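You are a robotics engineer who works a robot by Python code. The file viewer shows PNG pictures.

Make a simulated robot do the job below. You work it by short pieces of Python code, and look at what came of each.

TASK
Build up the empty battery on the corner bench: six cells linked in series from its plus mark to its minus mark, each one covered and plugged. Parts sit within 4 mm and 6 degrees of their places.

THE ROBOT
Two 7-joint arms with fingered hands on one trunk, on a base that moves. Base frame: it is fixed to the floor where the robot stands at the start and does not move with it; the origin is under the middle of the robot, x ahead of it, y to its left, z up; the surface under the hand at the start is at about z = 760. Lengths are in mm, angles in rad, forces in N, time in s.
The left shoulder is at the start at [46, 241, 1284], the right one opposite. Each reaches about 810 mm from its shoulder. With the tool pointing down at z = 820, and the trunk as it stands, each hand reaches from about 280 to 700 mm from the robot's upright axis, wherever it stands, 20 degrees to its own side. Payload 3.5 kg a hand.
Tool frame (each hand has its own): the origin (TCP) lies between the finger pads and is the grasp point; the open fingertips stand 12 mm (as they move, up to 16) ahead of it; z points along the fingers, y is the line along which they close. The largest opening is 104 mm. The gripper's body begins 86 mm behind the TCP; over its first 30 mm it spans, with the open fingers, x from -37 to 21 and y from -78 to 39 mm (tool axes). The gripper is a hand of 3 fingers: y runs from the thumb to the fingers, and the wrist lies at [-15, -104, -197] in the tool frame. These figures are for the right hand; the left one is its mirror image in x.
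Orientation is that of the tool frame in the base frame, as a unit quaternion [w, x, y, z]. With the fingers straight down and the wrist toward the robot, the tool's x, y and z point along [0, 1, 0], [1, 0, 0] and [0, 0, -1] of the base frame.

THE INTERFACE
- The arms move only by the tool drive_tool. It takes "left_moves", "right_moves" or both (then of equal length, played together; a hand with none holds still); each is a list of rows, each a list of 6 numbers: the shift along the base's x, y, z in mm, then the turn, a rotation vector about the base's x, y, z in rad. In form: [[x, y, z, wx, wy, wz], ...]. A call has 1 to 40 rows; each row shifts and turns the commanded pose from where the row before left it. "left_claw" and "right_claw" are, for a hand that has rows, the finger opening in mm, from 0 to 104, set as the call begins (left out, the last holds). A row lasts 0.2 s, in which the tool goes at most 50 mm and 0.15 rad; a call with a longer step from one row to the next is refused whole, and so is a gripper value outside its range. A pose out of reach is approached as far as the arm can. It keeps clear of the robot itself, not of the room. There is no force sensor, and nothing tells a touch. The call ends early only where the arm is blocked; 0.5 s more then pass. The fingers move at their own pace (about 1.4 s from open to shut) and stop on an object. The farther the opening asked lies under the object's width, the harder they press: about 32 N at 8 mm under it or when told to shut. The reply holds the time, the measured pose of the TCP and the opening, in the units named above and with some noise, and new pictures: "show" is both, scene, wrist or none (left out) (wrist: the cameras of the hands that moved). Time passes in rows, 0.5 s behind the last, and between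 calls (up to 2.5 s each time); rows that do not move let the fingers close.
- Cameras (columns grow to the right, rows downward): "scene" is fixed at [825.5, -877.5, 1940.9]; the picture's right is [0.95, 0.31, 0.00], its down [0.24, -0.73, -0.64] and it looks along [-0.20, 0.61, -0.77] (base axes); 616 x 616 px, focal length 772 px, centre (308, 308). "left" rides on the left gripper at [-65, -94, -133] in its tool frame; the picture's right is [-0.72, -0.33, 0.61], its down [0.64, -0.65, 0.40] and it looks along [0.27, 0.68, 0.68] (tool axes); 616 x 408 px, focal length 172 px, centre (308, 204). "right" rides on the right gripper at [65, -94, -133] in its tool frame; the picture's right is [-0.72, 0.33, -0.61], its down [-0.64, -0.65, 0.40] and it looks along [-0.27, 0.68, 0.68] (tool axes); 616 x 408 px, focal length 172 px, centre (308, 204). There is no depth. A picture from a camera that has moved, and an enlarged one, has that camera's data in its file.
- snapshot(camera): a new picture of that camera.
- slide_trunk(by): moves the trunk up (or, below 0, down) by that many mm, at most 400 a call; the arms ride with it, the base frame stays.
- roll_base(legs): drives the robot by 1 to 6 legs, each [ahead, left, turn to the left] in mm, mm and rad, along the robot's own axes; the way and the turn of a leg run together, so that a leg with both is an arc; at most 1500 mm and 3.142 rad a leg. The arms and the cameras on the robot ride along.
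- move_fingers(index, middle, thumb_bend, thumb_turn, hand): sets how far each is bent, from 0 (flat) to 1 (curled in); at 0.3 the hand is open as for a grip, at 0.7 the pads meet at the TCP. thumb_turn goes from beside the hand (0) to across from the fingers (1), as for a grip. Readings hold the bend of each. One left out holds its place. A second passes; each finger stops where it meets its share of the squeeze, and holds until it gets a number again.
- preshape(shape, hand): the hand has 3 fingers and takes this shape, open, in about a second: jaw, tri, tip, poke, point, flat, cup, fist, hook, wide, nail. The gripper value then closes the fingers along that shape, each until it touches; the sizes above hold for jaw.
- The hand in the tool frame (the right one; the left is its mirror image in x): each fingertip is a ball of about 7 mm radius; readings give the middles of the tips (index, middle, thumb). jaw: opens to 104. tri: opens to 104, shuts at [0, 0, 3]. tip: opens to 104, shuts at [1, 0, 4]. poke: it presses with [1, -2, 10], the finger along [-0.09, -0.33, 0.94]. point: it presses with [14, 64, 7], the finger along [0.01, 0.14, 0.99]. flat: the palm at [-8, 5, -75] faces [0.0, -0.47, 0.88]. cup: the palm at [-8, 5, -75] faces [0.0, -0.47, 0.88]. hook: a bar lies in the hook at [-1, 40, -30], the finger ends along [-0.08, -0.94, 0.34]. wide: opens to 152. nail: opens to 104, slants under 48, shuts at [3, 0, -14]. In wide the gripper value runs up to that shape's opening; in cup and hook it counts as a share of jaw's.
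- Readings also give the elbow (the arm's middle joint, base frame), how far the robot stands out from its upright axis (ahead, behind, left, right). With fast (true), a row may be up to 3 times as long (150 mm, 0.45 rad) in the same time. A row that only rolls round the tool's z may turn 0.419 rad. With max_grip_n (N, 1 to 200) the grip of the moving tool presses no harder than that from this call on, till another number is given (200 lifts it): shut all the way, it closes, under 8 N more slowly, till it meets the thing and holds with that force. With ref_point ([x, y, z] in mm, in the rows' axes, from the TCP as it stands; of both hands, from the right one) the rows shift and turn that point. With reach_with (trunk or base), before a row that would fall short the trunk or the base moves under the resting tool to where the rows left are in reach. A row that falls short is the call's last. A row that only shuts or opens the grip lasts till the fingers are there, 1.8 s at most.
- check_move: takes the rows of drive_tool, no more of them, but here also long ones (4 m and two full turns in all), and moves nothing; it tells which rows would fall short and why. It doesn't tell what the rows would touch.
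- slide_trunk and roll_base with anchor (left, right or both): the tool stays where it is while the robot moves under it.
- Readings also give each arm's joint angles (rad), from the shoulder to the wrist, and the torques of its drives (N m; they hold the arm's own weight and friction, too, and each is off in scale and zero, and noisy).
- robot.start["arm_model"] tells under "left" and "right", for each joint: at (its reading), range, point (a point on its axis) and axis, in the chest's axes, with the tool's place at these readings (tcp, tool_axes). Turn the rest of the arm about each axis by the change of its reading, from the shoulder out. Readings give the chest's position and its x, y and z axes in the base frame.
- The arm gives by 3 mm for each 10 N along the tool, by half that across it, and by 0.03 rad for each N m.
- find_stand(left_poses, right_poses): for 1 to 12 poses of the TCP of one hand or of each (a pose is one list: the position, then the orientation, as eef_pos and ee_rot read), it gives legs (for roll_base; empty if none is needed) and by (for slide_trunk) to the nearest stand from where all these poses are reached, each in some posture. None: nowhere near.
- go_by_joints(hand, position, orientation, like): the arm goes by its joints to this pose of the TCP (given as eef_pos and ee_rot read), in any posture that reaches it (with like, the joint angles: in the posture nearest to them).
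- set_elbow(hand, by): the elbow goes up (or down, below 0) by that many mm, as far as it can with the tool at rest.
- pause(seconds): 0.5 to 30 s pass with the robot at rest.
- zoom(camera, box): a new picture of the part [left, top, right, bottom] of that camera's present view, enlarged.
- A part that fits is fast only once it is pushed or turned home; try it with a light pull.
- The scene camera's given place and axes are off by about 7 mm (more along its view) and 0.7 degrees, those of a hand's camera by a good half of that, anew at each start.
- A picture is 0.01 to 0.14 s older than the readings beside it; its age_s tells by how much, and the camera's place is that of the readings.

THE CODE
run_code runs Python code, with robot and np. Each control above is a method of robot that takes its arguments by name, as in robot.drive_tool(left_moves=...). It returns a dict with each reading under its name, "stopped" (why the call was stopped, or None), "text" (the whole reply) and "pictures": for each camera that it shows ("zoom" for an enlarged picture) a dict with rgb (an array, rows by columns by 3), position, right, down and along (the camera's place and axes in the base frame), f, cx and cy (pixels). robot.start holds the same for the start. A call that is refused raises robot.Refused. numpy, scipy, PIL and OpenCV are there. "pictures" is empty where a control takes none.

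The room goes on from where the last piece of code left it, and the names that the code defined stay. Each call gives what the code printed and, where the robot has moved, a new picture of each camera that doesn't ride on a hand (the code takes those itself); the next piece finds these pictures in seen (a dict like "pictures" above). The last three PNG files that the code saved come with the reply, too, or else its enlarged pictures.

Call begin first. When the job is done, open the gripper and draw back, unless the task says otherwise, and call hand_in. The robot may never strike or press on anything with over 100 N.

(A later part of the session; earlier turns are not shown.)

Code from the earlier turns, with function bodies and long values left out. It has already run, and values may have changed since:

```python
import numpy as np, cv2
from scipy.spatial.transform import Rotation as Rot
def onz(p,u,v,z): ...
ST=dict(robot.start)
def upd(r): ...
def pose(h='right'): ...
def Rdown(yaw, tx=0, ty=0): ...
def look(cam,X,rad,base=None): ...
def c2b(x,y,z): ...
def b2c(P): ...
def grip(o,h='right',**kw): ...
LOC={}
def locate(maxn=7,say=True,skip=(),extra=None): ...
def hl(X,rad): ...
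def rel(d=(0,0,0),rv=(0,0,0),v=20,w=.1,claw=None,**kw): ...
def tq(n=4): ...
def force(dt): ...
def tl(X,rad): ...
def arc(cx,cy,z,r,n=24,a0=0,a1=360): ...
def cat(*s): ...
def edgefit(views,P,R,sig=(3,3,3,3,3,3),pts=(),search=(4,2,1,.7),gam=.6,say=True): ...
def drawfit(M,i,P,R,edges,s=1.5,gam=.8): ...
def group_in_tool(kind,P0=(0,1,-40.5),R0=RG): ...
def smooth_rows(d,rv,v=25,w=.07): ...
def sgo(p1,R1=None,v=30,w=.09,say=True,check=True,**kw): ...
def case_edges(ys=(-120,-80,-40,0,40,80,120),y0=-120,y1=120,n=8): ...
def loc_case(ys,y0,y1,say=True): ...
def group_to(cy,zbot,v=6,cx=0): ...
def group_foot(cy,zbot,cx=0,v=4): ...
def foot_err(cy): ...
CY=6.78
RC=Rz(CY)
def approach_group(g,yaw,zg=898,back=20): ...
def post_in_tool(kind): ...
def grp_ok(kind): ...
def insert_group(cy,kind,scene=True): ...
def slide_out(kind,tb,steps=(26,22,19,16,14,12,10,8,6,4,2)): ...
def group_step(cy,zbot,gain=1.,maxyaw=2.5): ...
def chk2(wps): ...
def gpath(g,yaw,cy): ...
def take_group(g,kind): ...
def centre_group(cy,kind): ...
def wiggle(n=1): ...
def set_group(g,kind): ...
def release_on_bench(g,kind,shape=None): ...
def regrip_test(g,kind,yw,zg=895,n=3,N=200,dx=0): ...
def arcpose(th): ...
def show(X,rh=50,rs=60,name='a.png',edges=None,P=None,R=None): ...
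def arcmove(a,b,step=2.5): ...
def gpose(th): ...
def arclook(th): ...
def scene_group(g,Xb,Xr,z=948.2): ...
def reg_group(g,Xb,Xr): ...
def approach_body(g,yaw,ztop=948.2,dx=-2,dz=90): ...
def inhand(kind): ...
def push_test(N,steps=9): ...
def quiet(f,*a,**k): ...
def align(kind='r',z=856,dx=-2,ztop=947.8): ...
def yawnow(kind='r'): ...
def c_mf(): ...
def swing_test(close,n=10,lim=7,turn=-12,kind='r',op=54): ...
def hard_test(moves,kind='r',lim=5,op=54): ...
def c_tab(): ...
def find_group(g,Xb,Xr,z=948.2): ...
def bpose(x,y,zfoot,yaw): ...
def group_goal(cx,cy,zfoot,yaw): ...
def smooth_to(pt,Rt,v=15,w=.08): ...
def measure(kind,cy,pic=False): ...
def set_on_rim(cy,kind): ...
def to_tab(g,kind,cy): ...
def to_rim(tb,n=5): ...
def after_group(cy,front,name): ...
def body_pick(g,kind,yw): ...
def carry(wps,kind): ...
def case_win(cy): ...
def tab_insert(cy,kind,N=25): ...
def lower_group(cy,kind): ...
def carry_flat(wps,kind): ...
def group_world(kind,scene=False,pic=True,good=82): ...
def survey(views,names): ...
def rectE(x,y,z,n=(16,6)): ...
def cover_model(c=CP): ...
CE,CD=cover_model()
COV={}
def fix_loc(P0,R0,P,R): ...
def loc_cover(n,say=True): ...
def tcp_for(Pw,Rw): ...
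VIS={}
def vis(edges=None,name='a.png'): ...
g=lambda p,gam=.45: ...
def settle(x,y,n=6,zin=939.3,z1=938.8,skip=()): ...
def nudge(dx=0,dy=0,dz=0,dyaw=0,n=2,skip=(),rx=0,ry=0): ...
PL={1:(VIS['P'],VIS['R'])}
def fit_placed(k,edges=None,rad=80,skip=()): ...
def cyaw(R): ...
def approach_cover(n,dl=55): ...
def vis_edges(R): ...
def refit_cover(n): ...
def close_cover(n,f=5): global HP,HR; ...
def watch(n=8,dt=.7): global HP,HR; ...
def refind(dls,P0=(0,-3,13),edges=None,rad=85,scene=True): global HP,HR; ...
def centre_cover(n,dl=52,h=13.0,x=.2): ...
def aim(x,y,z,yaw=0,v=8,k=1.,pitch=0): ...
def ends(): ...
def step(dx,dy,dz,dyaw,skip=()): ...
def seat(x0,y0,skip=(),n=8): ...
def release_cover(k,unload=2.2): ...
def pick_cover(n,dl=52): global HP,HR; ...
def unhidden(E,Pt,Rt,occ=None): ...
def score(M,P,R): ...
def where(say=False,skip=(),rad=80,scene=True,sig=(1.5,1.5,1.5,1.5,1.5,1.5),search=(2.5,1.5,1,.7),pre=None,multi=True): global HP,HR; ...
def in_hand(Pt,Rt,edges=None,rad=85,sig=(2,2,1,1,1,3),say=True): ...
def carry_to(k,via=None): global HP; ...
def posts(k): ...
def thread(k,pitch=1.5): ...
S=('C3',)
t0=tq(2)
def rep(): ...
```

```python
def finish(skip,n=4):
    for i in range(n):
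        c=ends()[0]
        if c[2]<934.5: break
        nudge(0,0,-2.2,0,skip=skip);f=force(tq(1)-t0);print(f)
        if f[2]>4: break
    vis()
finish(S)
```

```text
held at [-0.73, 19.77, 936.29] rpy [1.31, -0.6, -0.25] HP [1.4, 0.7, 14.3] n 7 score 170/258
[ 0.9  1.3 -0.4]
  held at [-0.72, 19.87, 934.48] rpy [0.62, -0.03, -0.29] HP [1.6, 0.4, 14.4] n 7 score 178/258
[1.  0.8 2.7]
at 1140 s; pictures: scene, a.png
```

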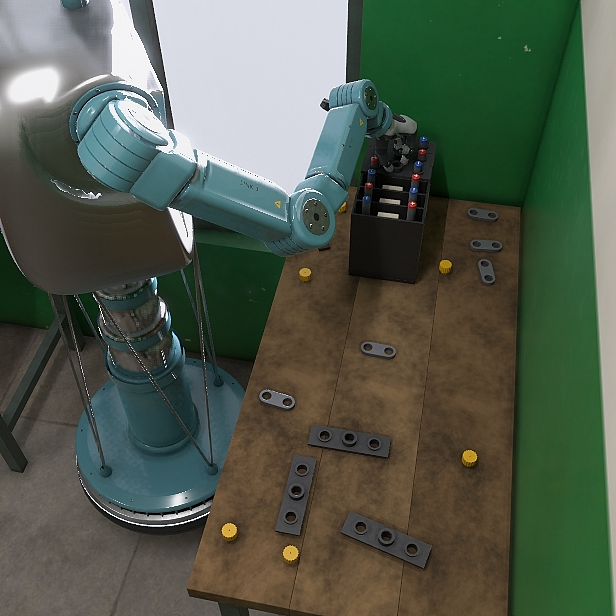

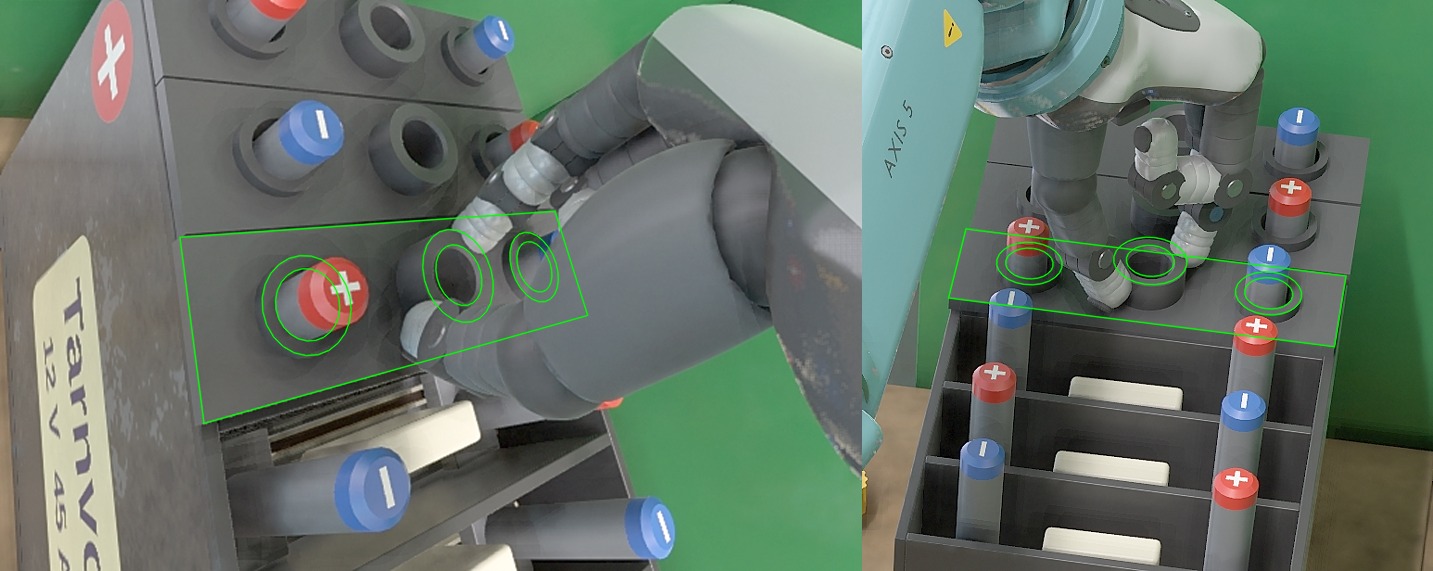

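```python
release_cover(3,1.5);locate()
grip(38)
P,R=COV['E'];Rg=Rdown(cyaw(R)+52)
chk2([(c2b(20,-330,1010),Rdown(CY+5)),(P+[0,0,150],Rg),(P+[0,0,12],Rg)])
sgo(c2b(20,-330,1010),Rdown(CY+5),v=45)
sgo(P+[0,0,150],Rg,v=40)
print(ST['right_joint angles'])
```

```text
open 31.0 [[-0.1, 24.3, 4.4], [-8.3, -3.7, -50.1], [-0.5, -24.5, 3.7]] [0.56, 0.95, 0.58, 1.0]
at [  -0.1   -5.9 1006.6] err [ 0.  -0.9  1.6] open 30.9 elbow [-104. -352. 1108.]
fit x [-0.02, 0.07, -0.15, -0.18, -0.03, 0.09] inliers 240/328 med 0.11
3 at [-0.74, 19.94, 934.33] rpy [0.44, -0.06, -0.2]
loc [  -1.9   -6.6 1007.3] vs reading [-1.7 -0.9  0.7] marks C4b:0.0 C5r:0.0 C3r:0.4 C6b:0.0 C2b:0.1 C1r:0.1 C4r:3.2
open 35.2 [[0.1, 25.9, 3.7], [-8.2, -3.3, -48.3], [-0.4, -25.6, 2.8]] [0.55, 0.93, 0.56, 1.0]
8 every row is in reach
at [  18.8 -329.1 1010.2] err [-1.3  0.7  0.2] open 35.3 elbow [-143. -611. 1123.]
at [ -68.9 -625.2  921.6] err [0.1 0.5 1.1] open 35.3 elbow [-418. -674. 1129.]
[-0.899, 0.452, 0.709, 2.351, 0.215, -1.347, 1.192]
at 1151 s; pictures: scene, a.png
```

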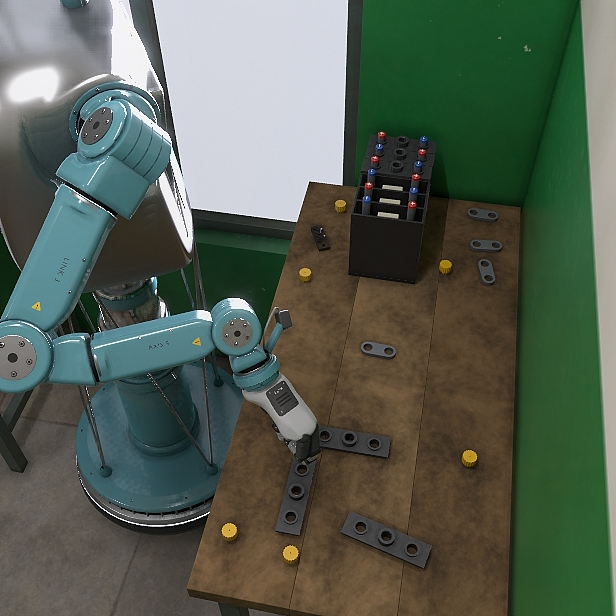

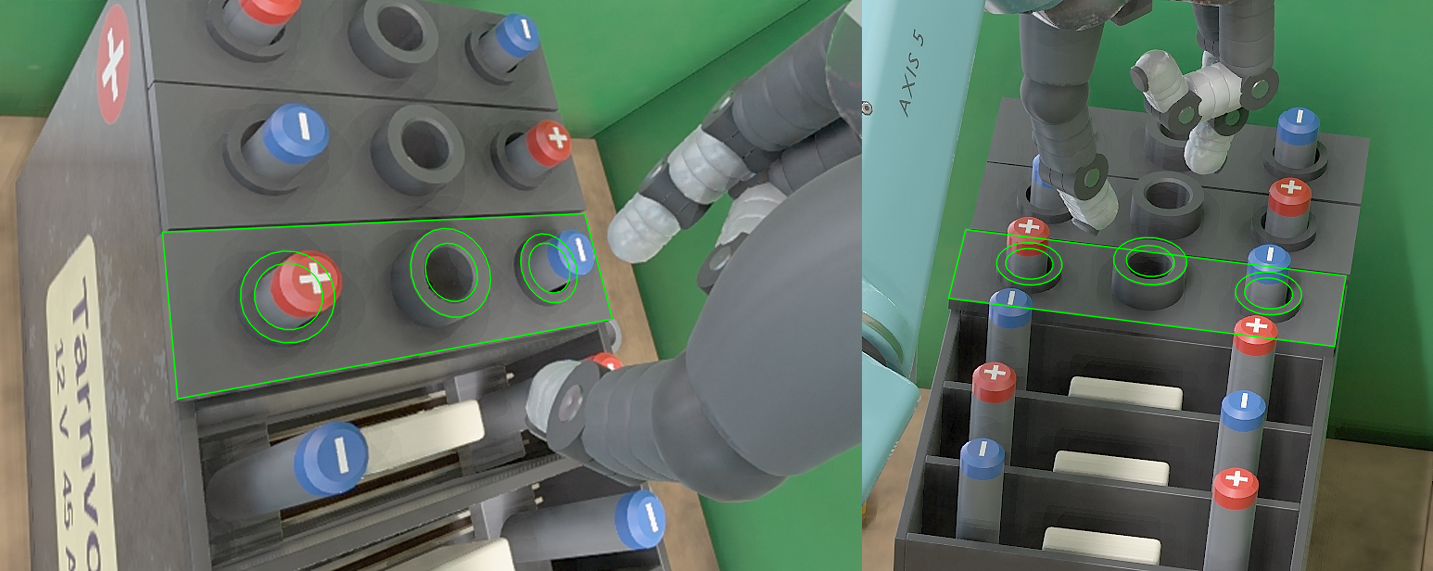

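```python
grip(39)
pick_cover('E')
where();where();vis()
```

```text
open 37.2 [[0.0, 27.3, 4.9], [-8.2, -3.3, -48.3], [0.2, -27.1, 2.6]] [0.54, 0.93, 0.55, 1.0]
at [ -68.6 -626.1  825.3] err [ 0.5 -0.3 -0.2] open 37.3 elbow [-419. -649. 1096.]
fit x [0.1, 0.52, 1.29, 0.01, 0.01, -0.04] inliers 139/164 med 0.10
loc [ -69.7 -626.8  824.6] rel cover [-0.5 -1.1 54.1] vs reading [-1.  -0.8 -0.7]
fit x [0.5, 0.88, 0.34, 0.02, 0.02, -0.01] inliers 124/164 med 0.10
loc [ -69.1 -624.8  796.5] rel cover [-0.1  1.  26. ] vs reading [-0.9 -0.3  0.4]
cover in tool [ 0.2 -0.1 12.9] delta 52.16466282592567
open 33.6 [[0.3, 22.1, 3.4], [-8.5, -3.8, -46.8], [0.1, -24.3, 3.0]] [0.58, 0.93, 0.57, 1.0]
open 26.0 [[-0.1, 21.0, 3.6], [-9.7, -4.1, -48.0], [0.0, -22.4, 2.9]] [0.59, 0.93, 0.6, 1.0]
open 23.8 [[0.0, 19.2, 4.4], [-8.0, -4.1, -47.3], [0.0, -20.5, 3.2]] [0.6, 0.93, 0.61, 1.0]
open 23.0 [[-0.7, 17.4, 4.3], [-8.3, -4.9, -49.0], [0.1, -17.7, 3.4]] [0.62, 0.94, 0.62, 1.0]
[ 0.6 -0.3 13.2] [0.2 1.  4.7] 23.0 [[-0.7, 17.4, 4.3], [-8.3, -4.9, -49.0], [0.1, -17.7, 3.4]]
[ 0.8 -0.5 13.1] [0.3 1.3 6. ] 21.6 [[1.3, 16.8, 4.2], [-9.0, -3.6, -53.9], [0.0, -18.0, 2.3]]
[ 0.7 -0.3 12.9] [0.7 0.6 6.2] 21.4 [[1.3, 16.8, 4.2], [-7.6, -3.1, -57.9], [0.0, -18.0, 2.3]]
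[ 0.7 -0.3 12.7] [1.  0.4 6.1] 21.4 [[1.3, 16.8, 4.2], [-7.6, -3.1, -57.9], [0.0, -18.0, 2.3]]
[ 0.4  0.2 12.7] [0.6 0.2 3.1] 21.3 [[0.5, 17.7, 3.7], [-8.1, -1.9, -58.6], [1.5, -18.6, 2.4]]
  held at [-68.82, -626.06, 785.78] rpy [0.14, 0.16, -90.44] HP [0.3, 0.2, 12.8] n 2 score 153/243
  held at [-68.82, -626.05, 785.75] rpy [0.02, 0.2, -90.43] HP [0.3, 0.2, 12.9] n 2 score 152/243
at 1163 s; pictures: scene, a.png
```

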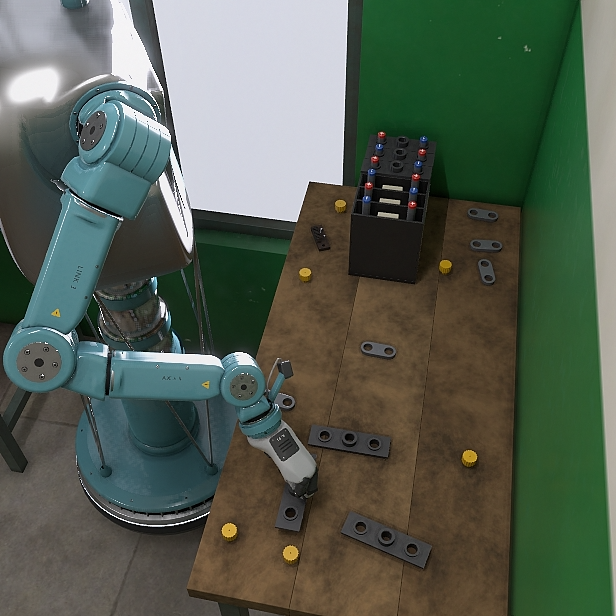

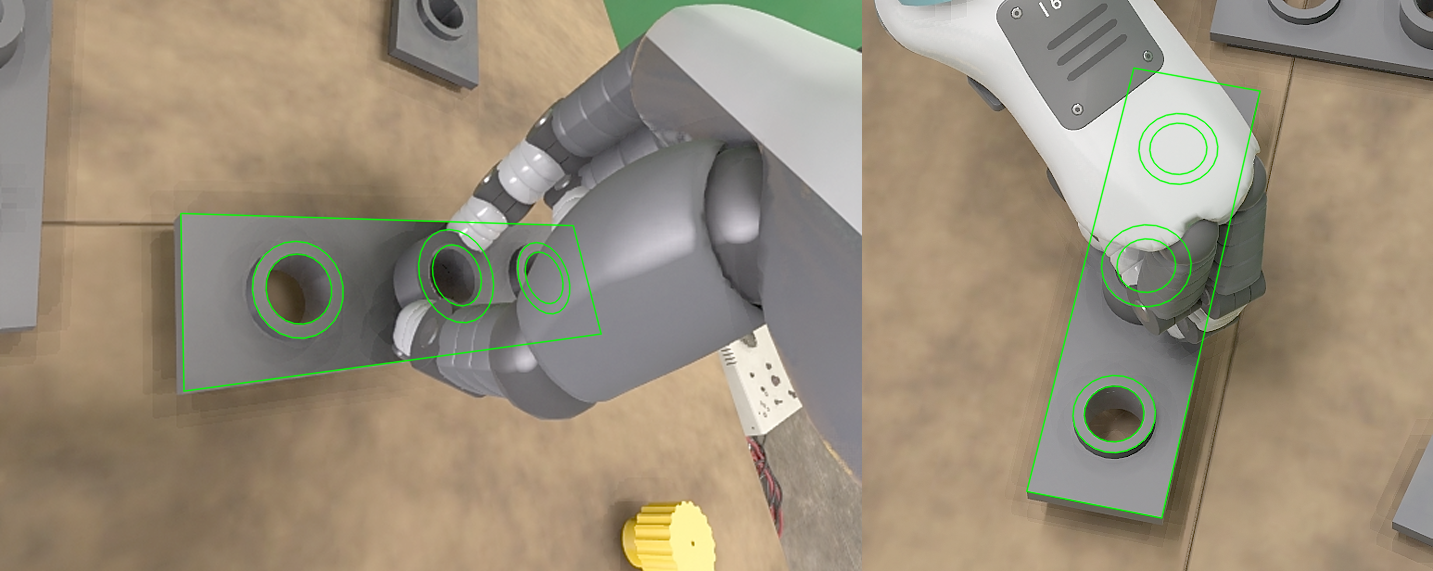

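```python
pz=VIS['M'][0][0]
for uv in [(720,345),(765,435),(803,402),(780,540)]:
    print([b2c(onz(pz,uv[0]/1.4,uv[1]/1.4,z)).round() for z in (0,200)])
carry_to(4,(20,-330,-50));print(ST['right_joint angles']);thread(4,pitch=-1.0)
```

```text
[array([  -97., -2114.,     0.]), array([  -98., -1771.,   200.])]
[array([ -324., -2185.,     0.]), array([ -276., -1827.,   200.])]
[array([ -285., -2441.,     0.]), array([ -246., -2028.,   200.])]
[array([ -533., -2098.,     0.]), array([ -440., -1759.,   200.])]
Traceback (most recent call last):
  File "code152", line 4, in <module>
    carry_to(4,(20,-330,-50));print(ST['right_joint angles']);thread(4,pitch=-1.0)
    ~~~~~~~~^^^^^^^^^^^^^^^^^
  File "code145", line 3, in carry_to
    sgo(np.r_[pose()[0][:2],1005],v=35)
    ~~~^^^^^^^^^^^^^^^^^^^^^^^^^^^^^^^^
  File "code36", line 11, in sgo
    if not t.startswith('every row'): raise Exception(t)
                                      ^^^^^^^^^^^^^^^^^^
Exception: right hand would fall short: row 3 (row 3: joint 4 at its end (1 is at the shoulder); short by 9.0 mm and 0.0 rad; the last pose is in reach with the trunk moved by 50.0 mm; with reach_with the robot looks for a place from which the rows are in reach)
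right fingertips at the last pose, as now bent (base frame): [[620.0, -339.0, 1000.0], [599.0, -335.0, 1063.0], [590.0, -319.0, 1001.0]]
at 1163 s; pictures: scene
```

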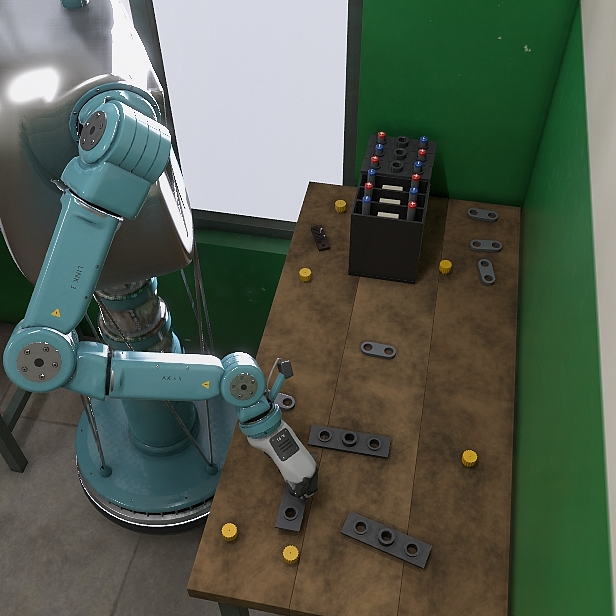

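```python
sgo(np.r_[pose()[0][:2],870],v=30)
sgo(c2b(20,-480,950),Rdown(CY-20),v=35,w=.08)
carry_to(4,(20,-280,-40));print(ST['right_joint angles']);thread(4,pitch=-1.0)
```

```text
at [ -68.6 -624.6  869.1] err [ 0.1  0.6 -0.9] open 20.8 elbow [-419. -664. 1109.]
at [  20.3 -481.1  950.1] err [ 0.5 -1.   0.1] open 20.8 elbow [-277. -653. 1085.]
at [  20.4 -480.5 1005. ] err [0.  0.6 0. ] open 19.6 elbow [-254. -655. 1097.]
at [  20.9 -280.1 1005.6] err [1.  0.3 0.7] open 19.6 elbow [-154. -556. 1076.]
at [ -3.7 -20.8 996.3] err [-1.5 -0.6 -1.6] open 19.6 elbow [-116. -364. 1093.]
[0.817, 0.23, -0.742, 1.637, 0.4, -1.45, 0.459]
  held at [-4.52, -21.44, 982.79] rpy [-0.81, 1.38, 1.61] HP [1.0, 0.1, 14.3] n 7 score 199/243
  held at [-4.52, -21.58, 982.91] rpy [-0.84, 1.29, 1.49] HP [1.0, -0.0, 14.1] n 7 score 191/248
  held at [-1.82, -20.49, 973.73] rpy [0.55, -0.52, 1.14] HP [1.1, -0.0, 14.1] n 7 score 197/247
  held at [-3.29, -20.24, 969.35] rpy [0.26, -0.73, 0.8] HP [1.0, -0.1, 14.2] n 7 score 198/247
  held at [-1.67, -20.26, 958.42] rpy [0.61, -1.62, 1.42] HP [0.7, -0.5, 13.9] n 7 score 203/247
at 1177 s; pictures: scene, a.png
```

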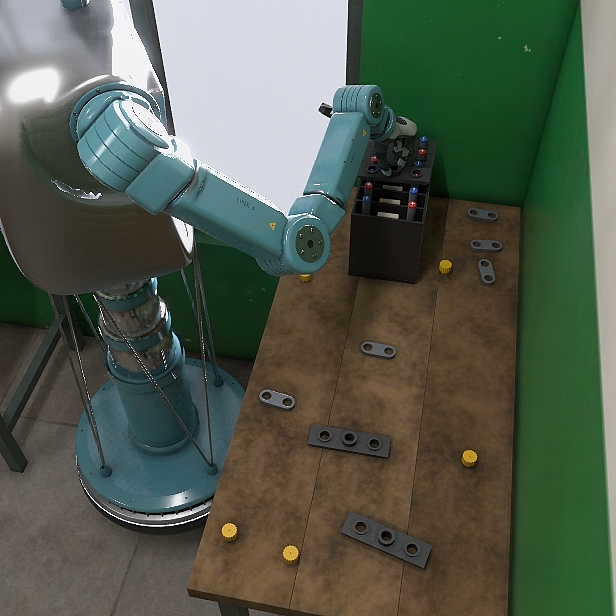

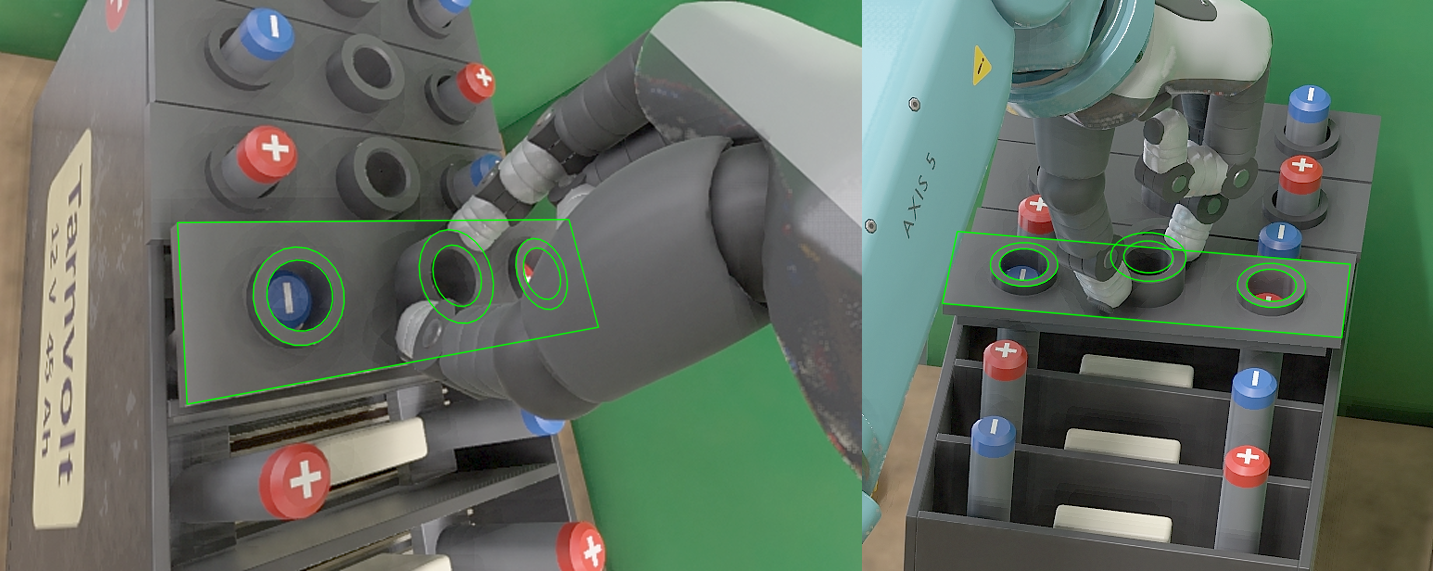

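```python
S=('C4',)
aim(-1.4,-20.1,944.5,yaw=.3,pitch=-1.2,v=4,k=.6);where(skip=S)
t0=tq(2)
aim(-0.6,-20.1,942.8,yaw=.3,pitch=-1.2,v=2,k=.5);where(skip=S);rep()
vis()
```

```text
held at [-1.23, -20.1, 944.6] rpy [0.89, -1.12, 0.54] HP [0.9, -0.5, 13.9] n 7 score 171/245
  held at [-1.14, -20.38, 943.6] rpy [0.85, -0.8, 0.64] HP [1.0, -0.5, 14.0] n 7 score 167/246
   ends z 942.7 944.5  lip y -20.95 -19.52 lip x -1.00 F [-0.1 -0.3  0.6]
at 1180 s; pictures: scene, a.png
```

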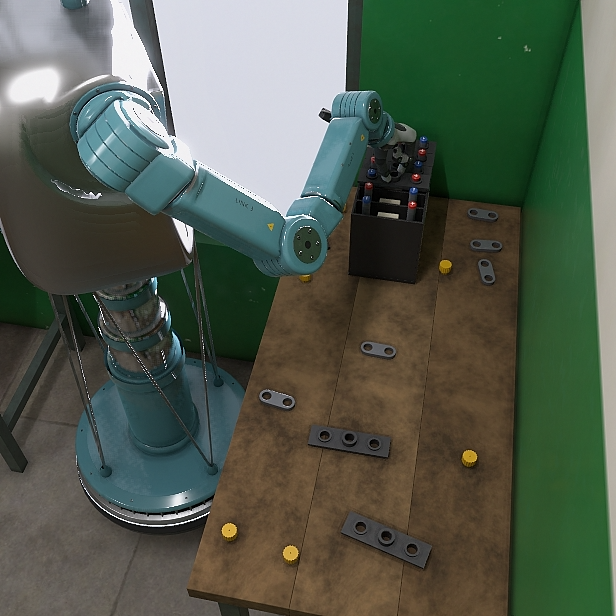

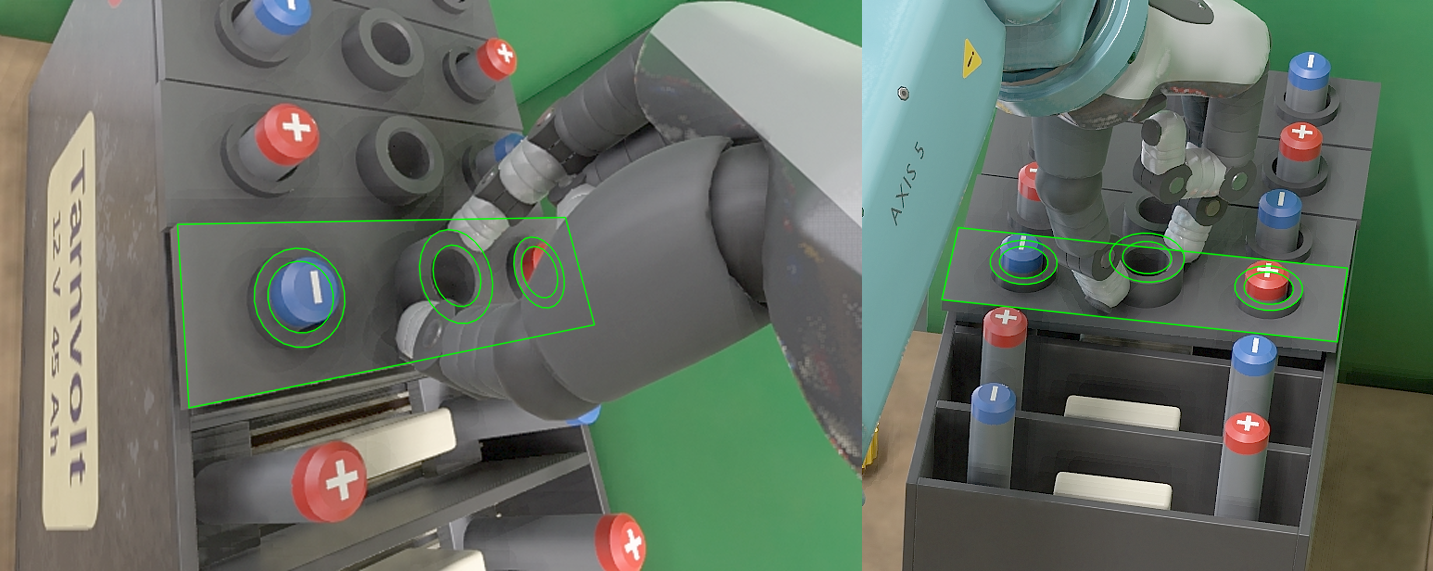

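```python
def lip():
    c,(r,p,yw),zf,zb,yf,yb=ends();s=10*np.sin(np.radians(r))
    return c[0]-10*np.sin(np.radians(p)),yf+s,yb+s,zf,zb,yw
def creep(x0,y0,skip,n=7,yaw0=0):
    for i in range(n):
        lx,yf,yb,zf,zb,yw=lip()
        if max(zf,zb)<939.2: return True
        ex=x0-lx;ey=y0-(yf+yb)/2;lo=min(zf,zb)
        ok=abs(ex)<.3 and max(abs(yf-y0),abs(yb-y0))<.65
        dz=-1.6 if ok else -np.clip(lo-941,0,1.5) if lo>939.6 else -.5
        step(np.clip(ex,-.7,.7),np.clip(ey,-.8,.8),dz,np.clip(yaw0-yw,-1.5,1.5),skip)
        f=RC.T@force(tq(1)-t0);print('     lip',np.round(lip(),2).tolist(),'F',f.round(1))
        if np.linalg.norm(f)>4: return False
    return max(lip()[3:5])<939.2
print(creep(-.65,-20.05,S,yaw0=.2));vis()
```

```text
held at [-1.02, -19.81, 941.51] rpy [2.36, 1.12, 0.72] HP [1.3, -0.9, 13.9] n 7 score 170/247
     lip [-1.21, -20.2, -18.59, 942.76, 940.26, 0.72] F [-0.4  0.1  0.1]
  held at [-0.98, -19.86, 941.29] rpy [3.45, 1.33, 0.89] HP [1.9, -0.8, 13.9] n 7 score 166/249
     lip [-1.21, -20.26, -18.27, 942.78, 939.8, 0.89] F [-2.  1.  0.]
  held at [-0.76, -20.24, 941.26] rpy [3.86, 1.34, 0.78] HP [2.2, -0.8, 13.9] n 7 score 176/251
     lip [-0.99, -20.44, -18.7, 942.76, 939.77, 0.78] F [-2.6  0.7  0.6]
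  held at [-0.74, -20.49, 941.2] rpy [3.93, 1.47, 0.9] HP [2.4, -0.8, 13.9] n 7 score 177/254
     lip [-1.0, -20.82, -18.8, 942.84, 939.56, 0.9] F [-2.9  0.8  0.9]
  held at [-0.74, -20.64, 941.22] rpy [4.03, 1.45, 0.85] HP [2.7, -0.8, 13.9] n 7 score 178/256
     lip [-0.99, -20.89, -18.99, 942.84, 939.6, 0.85] F [-2.7  1.1  0.7]
  held at [-0.69, -20.25, 941.15] rpy [3.94, 1.51, 0.88] HP [2.6, -0.8, 13.9] n 7 score 179/259
     lip [-0.95, -20.55, -18.58, 942.83, 939.46, 0.88] F [-2.8  1.1  0.6]
  held at [-0.71, -20.29, 940.81] rpy [4.18, 1.26, 0.89] HP [2.8, -0.8, 13.8] n 7 score 176/259
     lip [-0.93, -20.56, -18.56, 942.22, 939.39, 0.89] F [-2.8  0.8  1.4]
False
at 1189 s; pictures: scene, a.png
```

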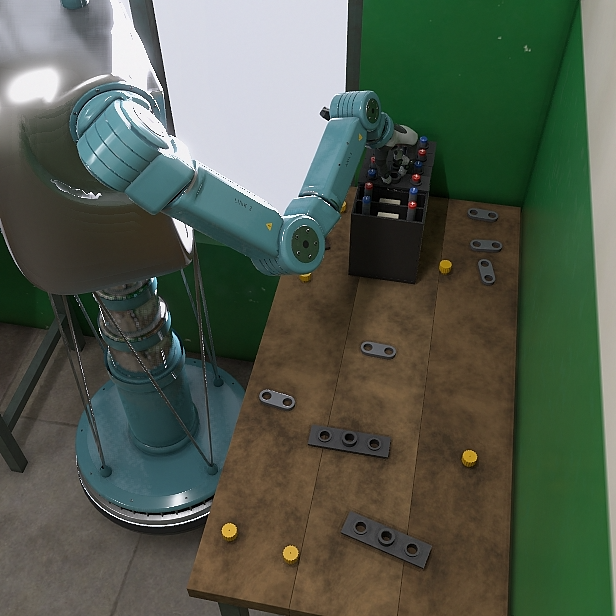

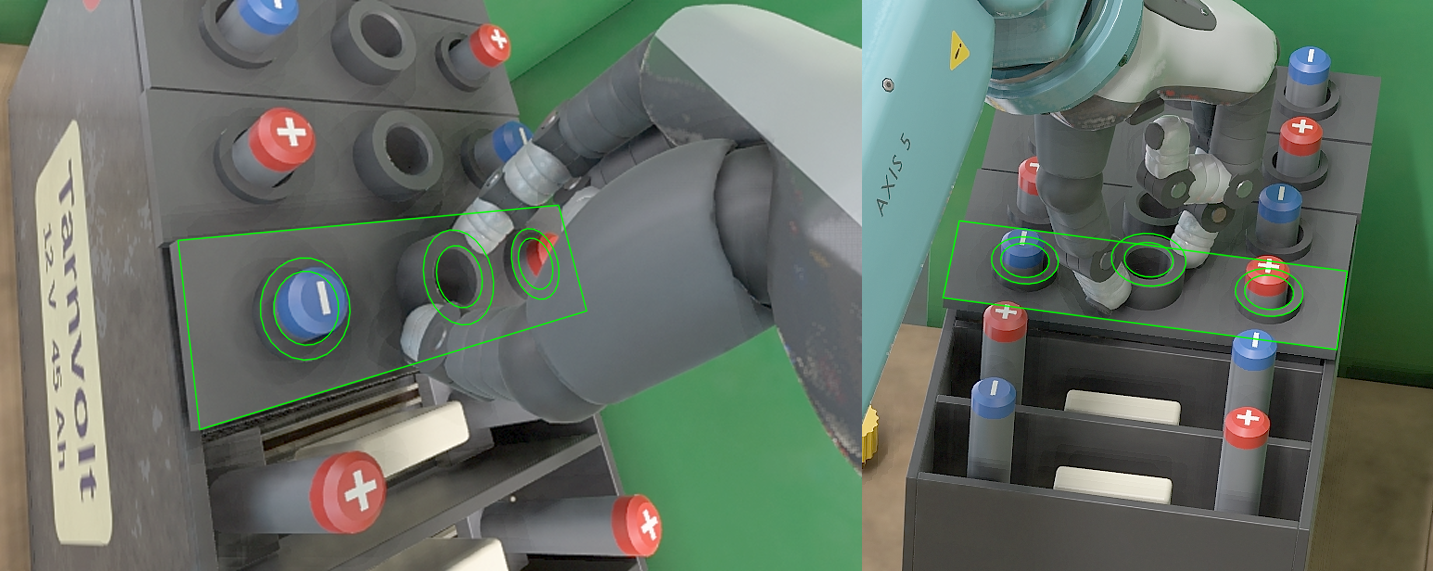

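```python
nudge(-1.8,0,0,0,skip=S);rep()
nudge(-.5,0,-1,0,skip=S);rep()
grip(28,max_grip_n=7);grip(32);upd(robot.pause(seconds=.5))
PL[4]=(c2b(-1,-20.2,940.2),RC)
def fit_free(k,skip=(),zs=(934.3,937.3,940.3)):
    locate(say=False,skip=skip);P0=PL[k][0].copy();best=None
    views=[(hl(P0,80),unhidden(CE,LOC['R'].T@(P0-LOC['p']),LOC['R'].T@RC)),(look('scene',P0,80),CE)]
    for z,pt in [(934.3,0),(937.3,2.7),(937.3,-2.7),(940.3,0)]:
        P0[2]=z;P,R,x,M=edgefit(views,P0,RC@Rot.from_euler('y',pt,degrees=True).as_matrix(),sig=(1.5,1.5,1,1.5,1,1.5),search=(2,1,.7),gam=.45,say=False);s=score(M,P,R)
        if best is None or s>best[0]: best=(s,P,R,M)
    s,P,R,M=best;PL[k]=(P,R);VIS.update(M=M,P=P,R=R)
    print(k,'at',np.round(b2c(P),2).tolist(),'rpy',Rot.from_matrix(RC.T@R).as_euler('xyz',degrees=True).round(2).tolist(),s,'lip',np.round(lip(),2).tolist())
fit_free(4,S);vis()
```

```text
held at [-0.83, -20.78, 940.7] rpy [3.81, 1.27, 0.9] HP [2.6, -0.7, 13.9] n 7 score 177/261
   ends z 942.1 939.3  lip y -21.11 -19.11 lip x -1.05 F [-2.3  1.4  0.8]
  held at [-0.74, -20.44, 939.82] rpy [3.73, 0.46, 0.8] HP [2.6, -0.2, 13.9] n 7 score 180/261
   ends z 940.3 939.3  lip y -20.68 -18.89 lip x -0.82 F [-1.4  0.9  1.1]
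open 25.4 [[0.9, 20.4, 4.2], [-8.1, -1.9, -58.6], [1.2, -21.7, 3.4]] [0.59, 1.0, 0.6, 1.0]
open 29.3 [[0.4, 21.9, 4.1], [-8.1, -1.9, -58.6], [0.2, -24.1, 3.0]] [0.58, 1.0, 0.59, 1.0]
4 at [-0.68, -20.23, 939.52] rpy [3.54, 0.03, 0.89] 183 lip [-0.68, -20.6, -18.62, 939.55, 939.49, 0.89]
at 1193 s; pictures: scene, a.png
```

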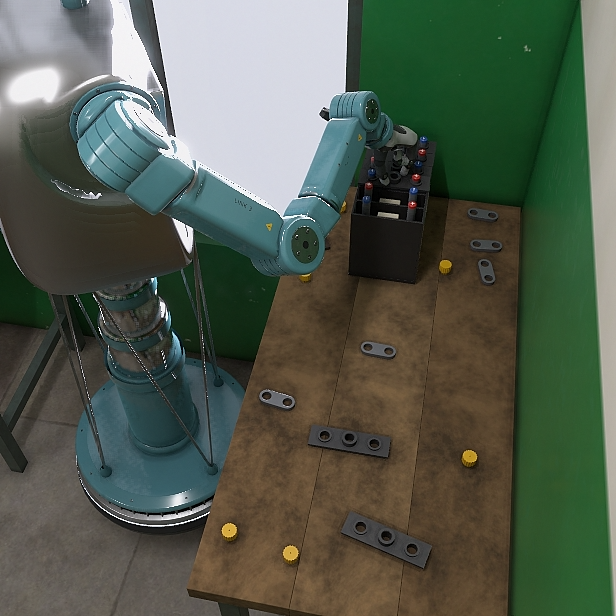

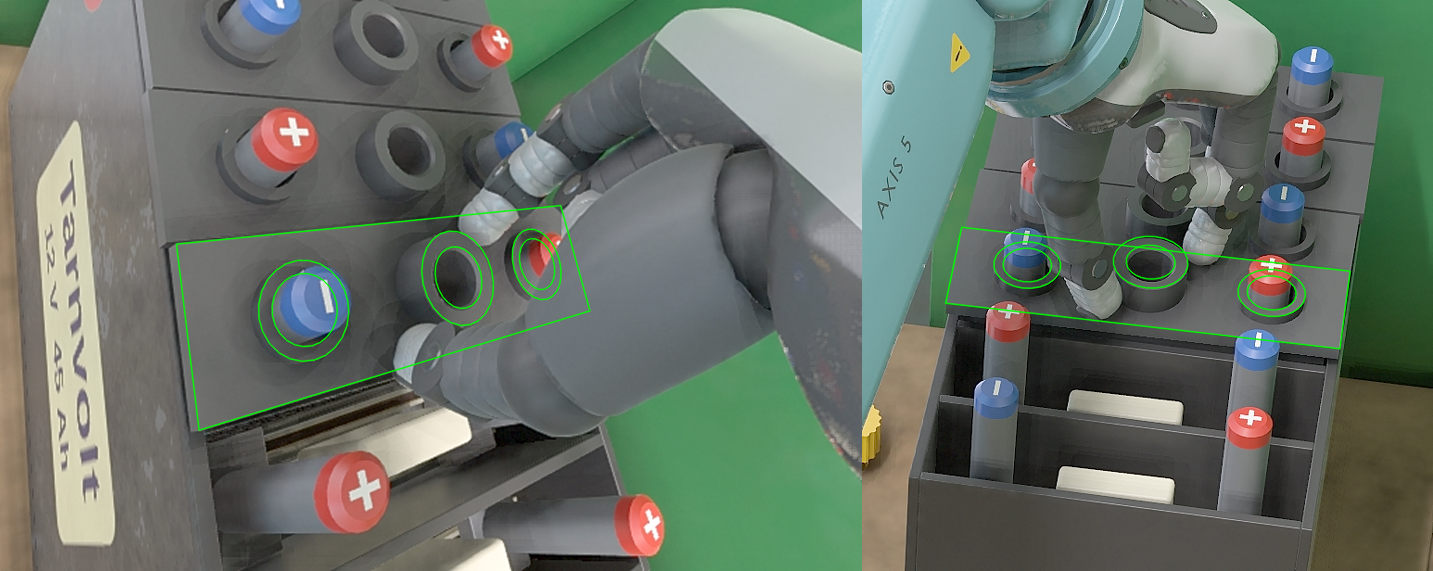

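```python
P,R=PL[4];Rg=Rdown(CY+52)
col=P+R@[0,0,8.5]
smooth_to(np.r_[(col+2.5*Rg[:,0])[:2],P[2]+12.6],Rg,v=2,w=.04)
fit_free(4,S);print('collar in tool',LOC['R'].T@(PL[4][0]+PL[4][1]@[0,0,8.5]-LOC['p']),ST['right_fingertips'])
t0=tq(2)
for i in range(4):
    rel(-Rg[:,1]*(3 if i==0 else 1.0),v=1)
    fit_free(4,S);f=RC.T@force(tq(1)-t0);print('collar in tool',LOC['R'].T@(PL[4][0]+PL[4][1]@[0,0,8.5]-LOC['p']),'F',f.round(1))
    if b2c(PL[4][0])[2]<938 or np.linalg.norm(f)>2.5: break
vis()
```

```text
4 at [-0.72, -19.98, 939.55] rpy [2.88, 0.31, 1.14] 175 lip [-0.77, -20.75, -18.21, 939.89, 939.2, 1.14]
collar in tool [-2.3  0.4  5.2] [[0.9, 22.6, 3.9], [-8.1, -1.9, -58.6], [0.2, -24.1, 3.0]]
4 at [-0.7, -20.21, 939.49] rpy [3.1, 0.28, 1.0] 162 lip [-0.75, -20.79, -18.54, 939.79, 939.18, 1.0]
collar in tool [-3.   2.2  5.7] F [0.2 2.2 1.1]
4 at [-0.72, -20.11, 939.38] rpy [3.0, 0.38, 1.15] 162 lip [-0.79, -20.87, -18.31, 939.8, 938.95, 1.15]
collar in tool [-2.2  3.8  5.4] F [0.2 1.5 0.7]
4 at [-0.73, -20.06, 939.32] rpy [3.11, 0.41, 1.12] 166 lip [-0.8, -20.77, -18.26, 939.78, 938.87, 1.12]
collar in tool [-2.6  4.2  5.9] F [0.4 1.5 0.9]
4 at [-0.68, -20.39, 939.59] rpy [3.26, 0.13, 0.77] 162 lip [-0.7, -20.68, -18.96, 939.73, 939.45, 0.77]
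collar in tool [-3.2  4.6  5.9] F [0.8 1.6 1.1]
at 1200 s; pictures: scene, a.png
```

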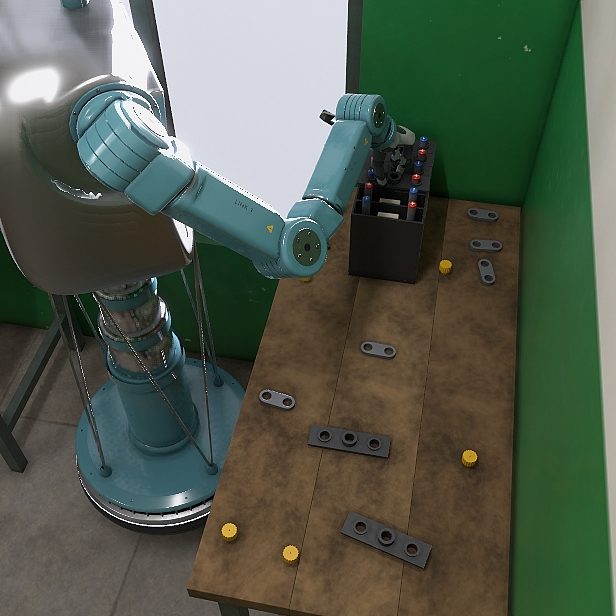

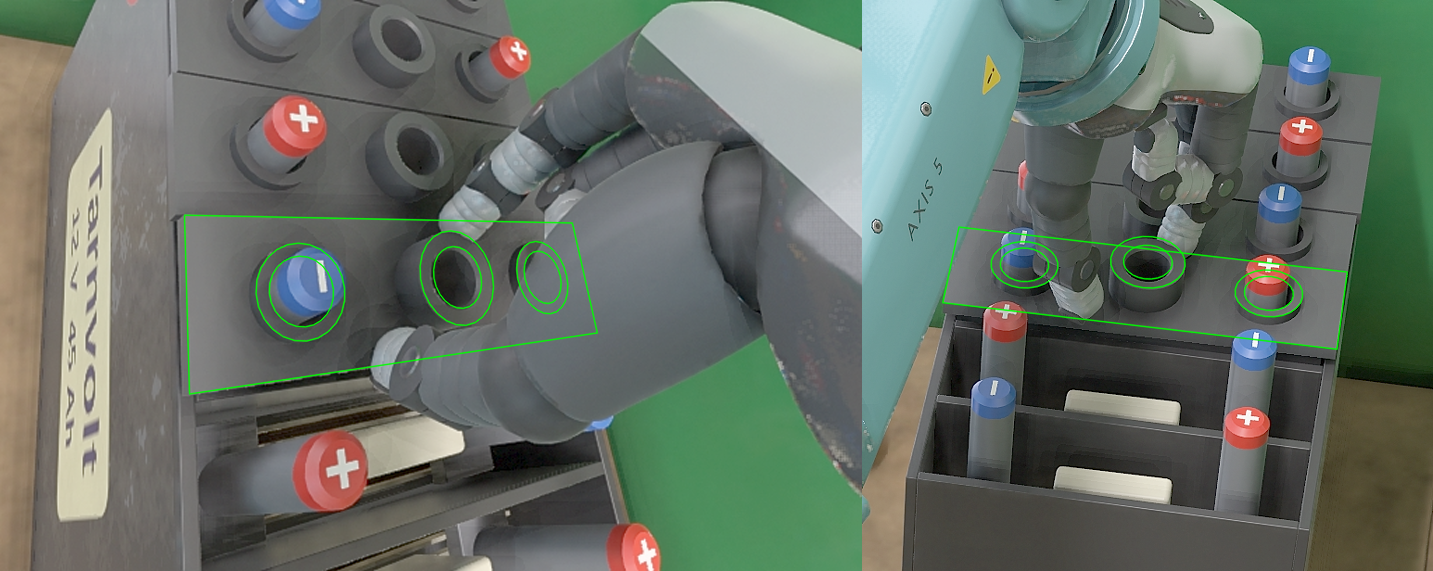

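```python
t0=tq(2)
for i in range(3):
    rel(-Rg[:,1]*1.0,v=1)
    fit_free(4,S);f=RC.T@force(tq(1)-t0);print('collar in tool',LOC['R'].T@(PL[4][0]+PL[4][1]@[0,0,8.5]-LOC['p']),'F',f.round(1))
    if b2c(PL[4][0])[2]<938 or np.linalg.norm(f)>2.5: break
vis()
```

```text
4 at [-0.71, -20.68, 937.57] rpy [3.85, 1.85, 0.93] 159 lip [-1.03, -21.05, -18.97, 939.64, 935.51, 0.93]
collar in tool [-3.   6.1  6.6] F [-0.3  0.7 -1.6]
at 1202 s; pictures: scene, a.png
```

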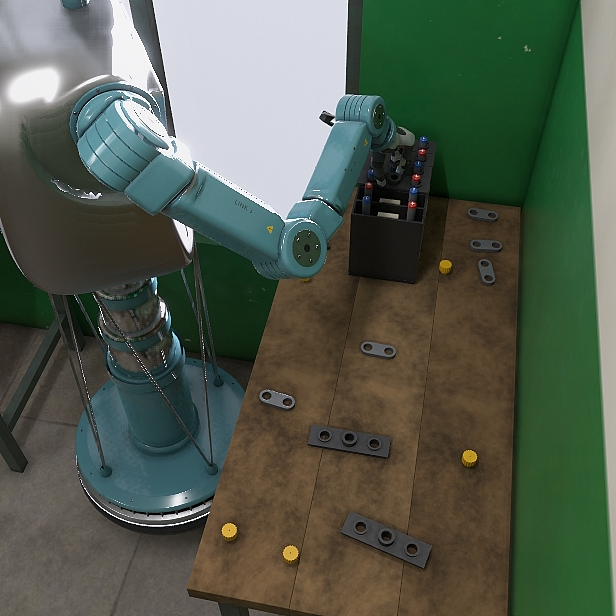

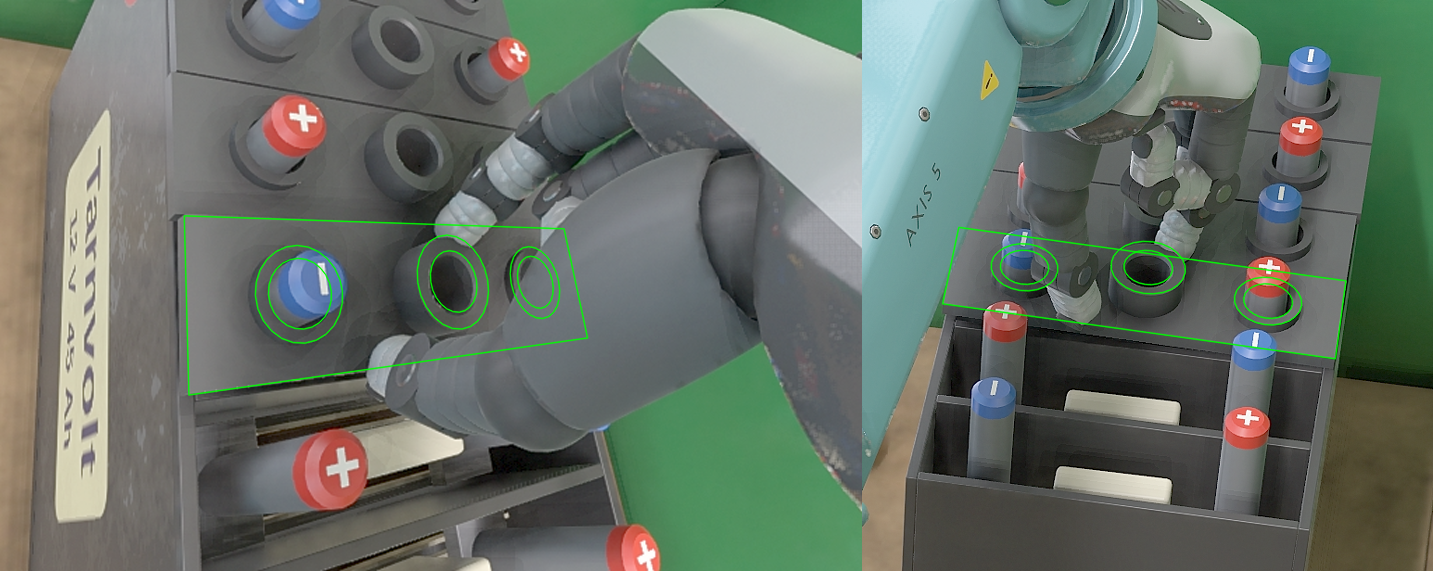

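```python
rel(Rg[:,1]*5,v=1.5)
fit_free(4,S);vis()
```

```text
4 at [-0.55, -20.18, 937.23] rpy [3.66, 2.23, 1.27] 155 lip [-0.94, -20.96, -18.13, 939.72, 934.75, 1.27]
at 1204 s; pictures: scene, a.png
```

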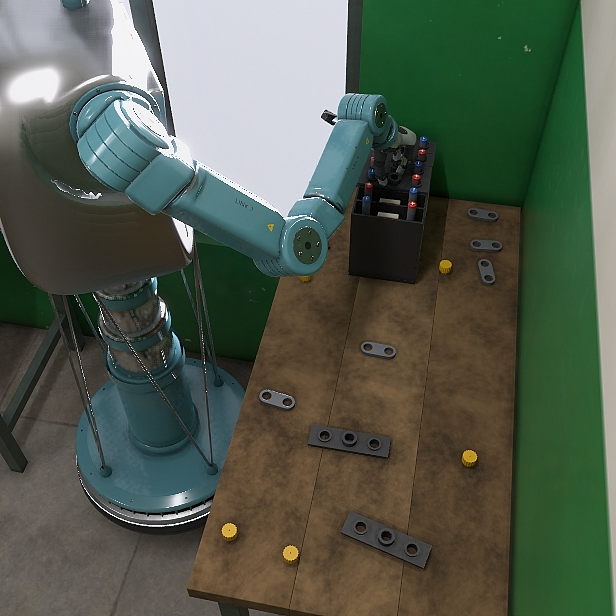

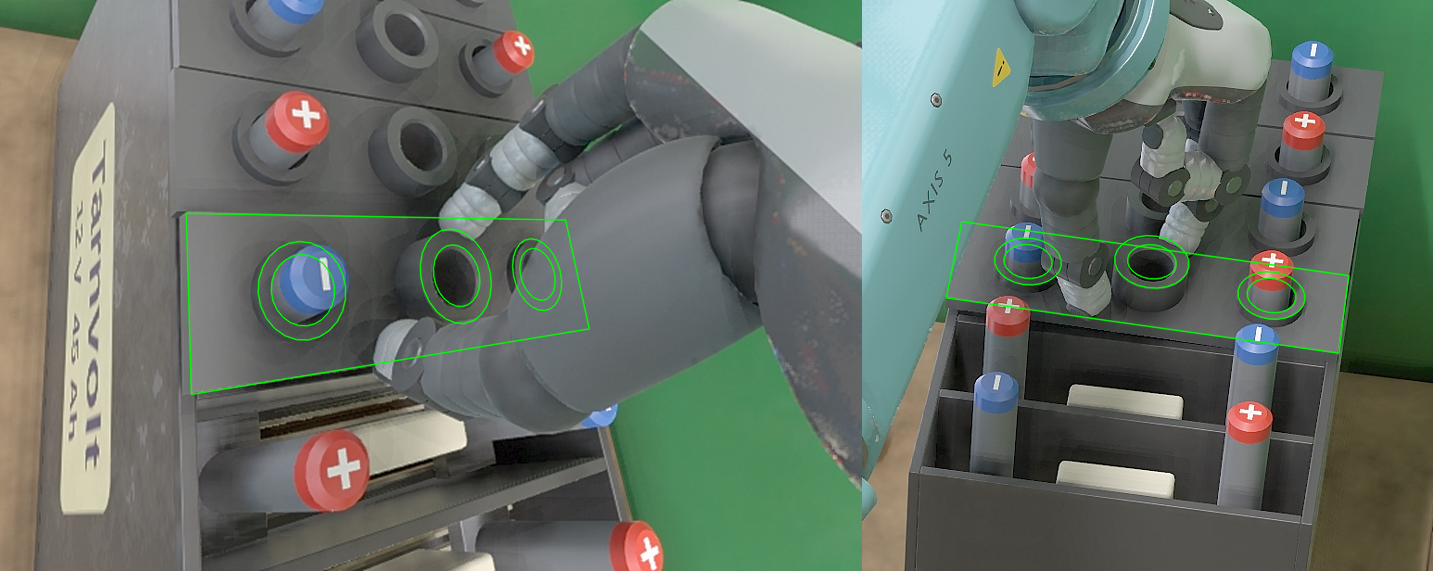

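```python
P,R=PL[4];Rg=R@Rdown(52)
for i in range(2):
    smooth_to(P+R@[0,0,12.8],Rg,v=2,w=.04);fit_free(4,S);P,R=PL[4]
HP=LOC['R'].T@(P-LOC['p']);HR=LOC['R'].T@R;print(HP)
for o in (28,24,0): grip(o,max_grip_n=7)
upd(robot.pause(seconds=1));where(skip=S);t0=tq(2)
aim(-1.0,-20.1,941.3,yaw=.3,pitch=-1.0,v=1.5);where(skip=S);rep()
vis()
```

```text
4 at [-0.48, -20.21, 937.29] rpy [3.79, 1.96, 1.03] 153 lip [-0.82, -20.7, -18.4, 939.48, 935.1, 1.03]
4 at [-0.52, -20.2, 937.01] rpy [3.18, 2.04, 1.17] 142 lip [-0.87, -20.96, -18.34, 939.29, 934.74, 1.17]
[ 0.5  0.2 13.3]
open 27.1 [[-0.4, 18.7, 2.9], [-7.6, -4.9, -55.0], [1.2, -19.1, 1.8]] [0.62, 0.98, 0.59, 1.0]
open 21.4 [[-0.1, 17.9, 4.0], [-7.8, -3.3, -57.7], [1.0, -19.2, 3.1]] [0.61, 1.0, 0.62, 1.0]
open 22.4 [[0.1, 16.1, 4.5], [-7.8, -3.3, -57.7], [1.0, -19.2, 3.1]] [0.62, 1.0, 0.61, 1.0]
  held at [-0.74, -20.19, 934.64] rpy [2.11, 0.5, 0.8] HP [0.1, -0.1, 14.0] n 7 score 157/243
  held at [-1.56, -20.76, 941.57] rpy [1.03, -0.2, 1.57] HP [0.1, -0.7, 13.7] n 7 score 166/243
   ends z 941.4 941.8  lip y -22.34 -18.83 lip x -1.52 F [ 0.  -0.6  0.5]
at 1212 s; pictures: scene, a.png
```

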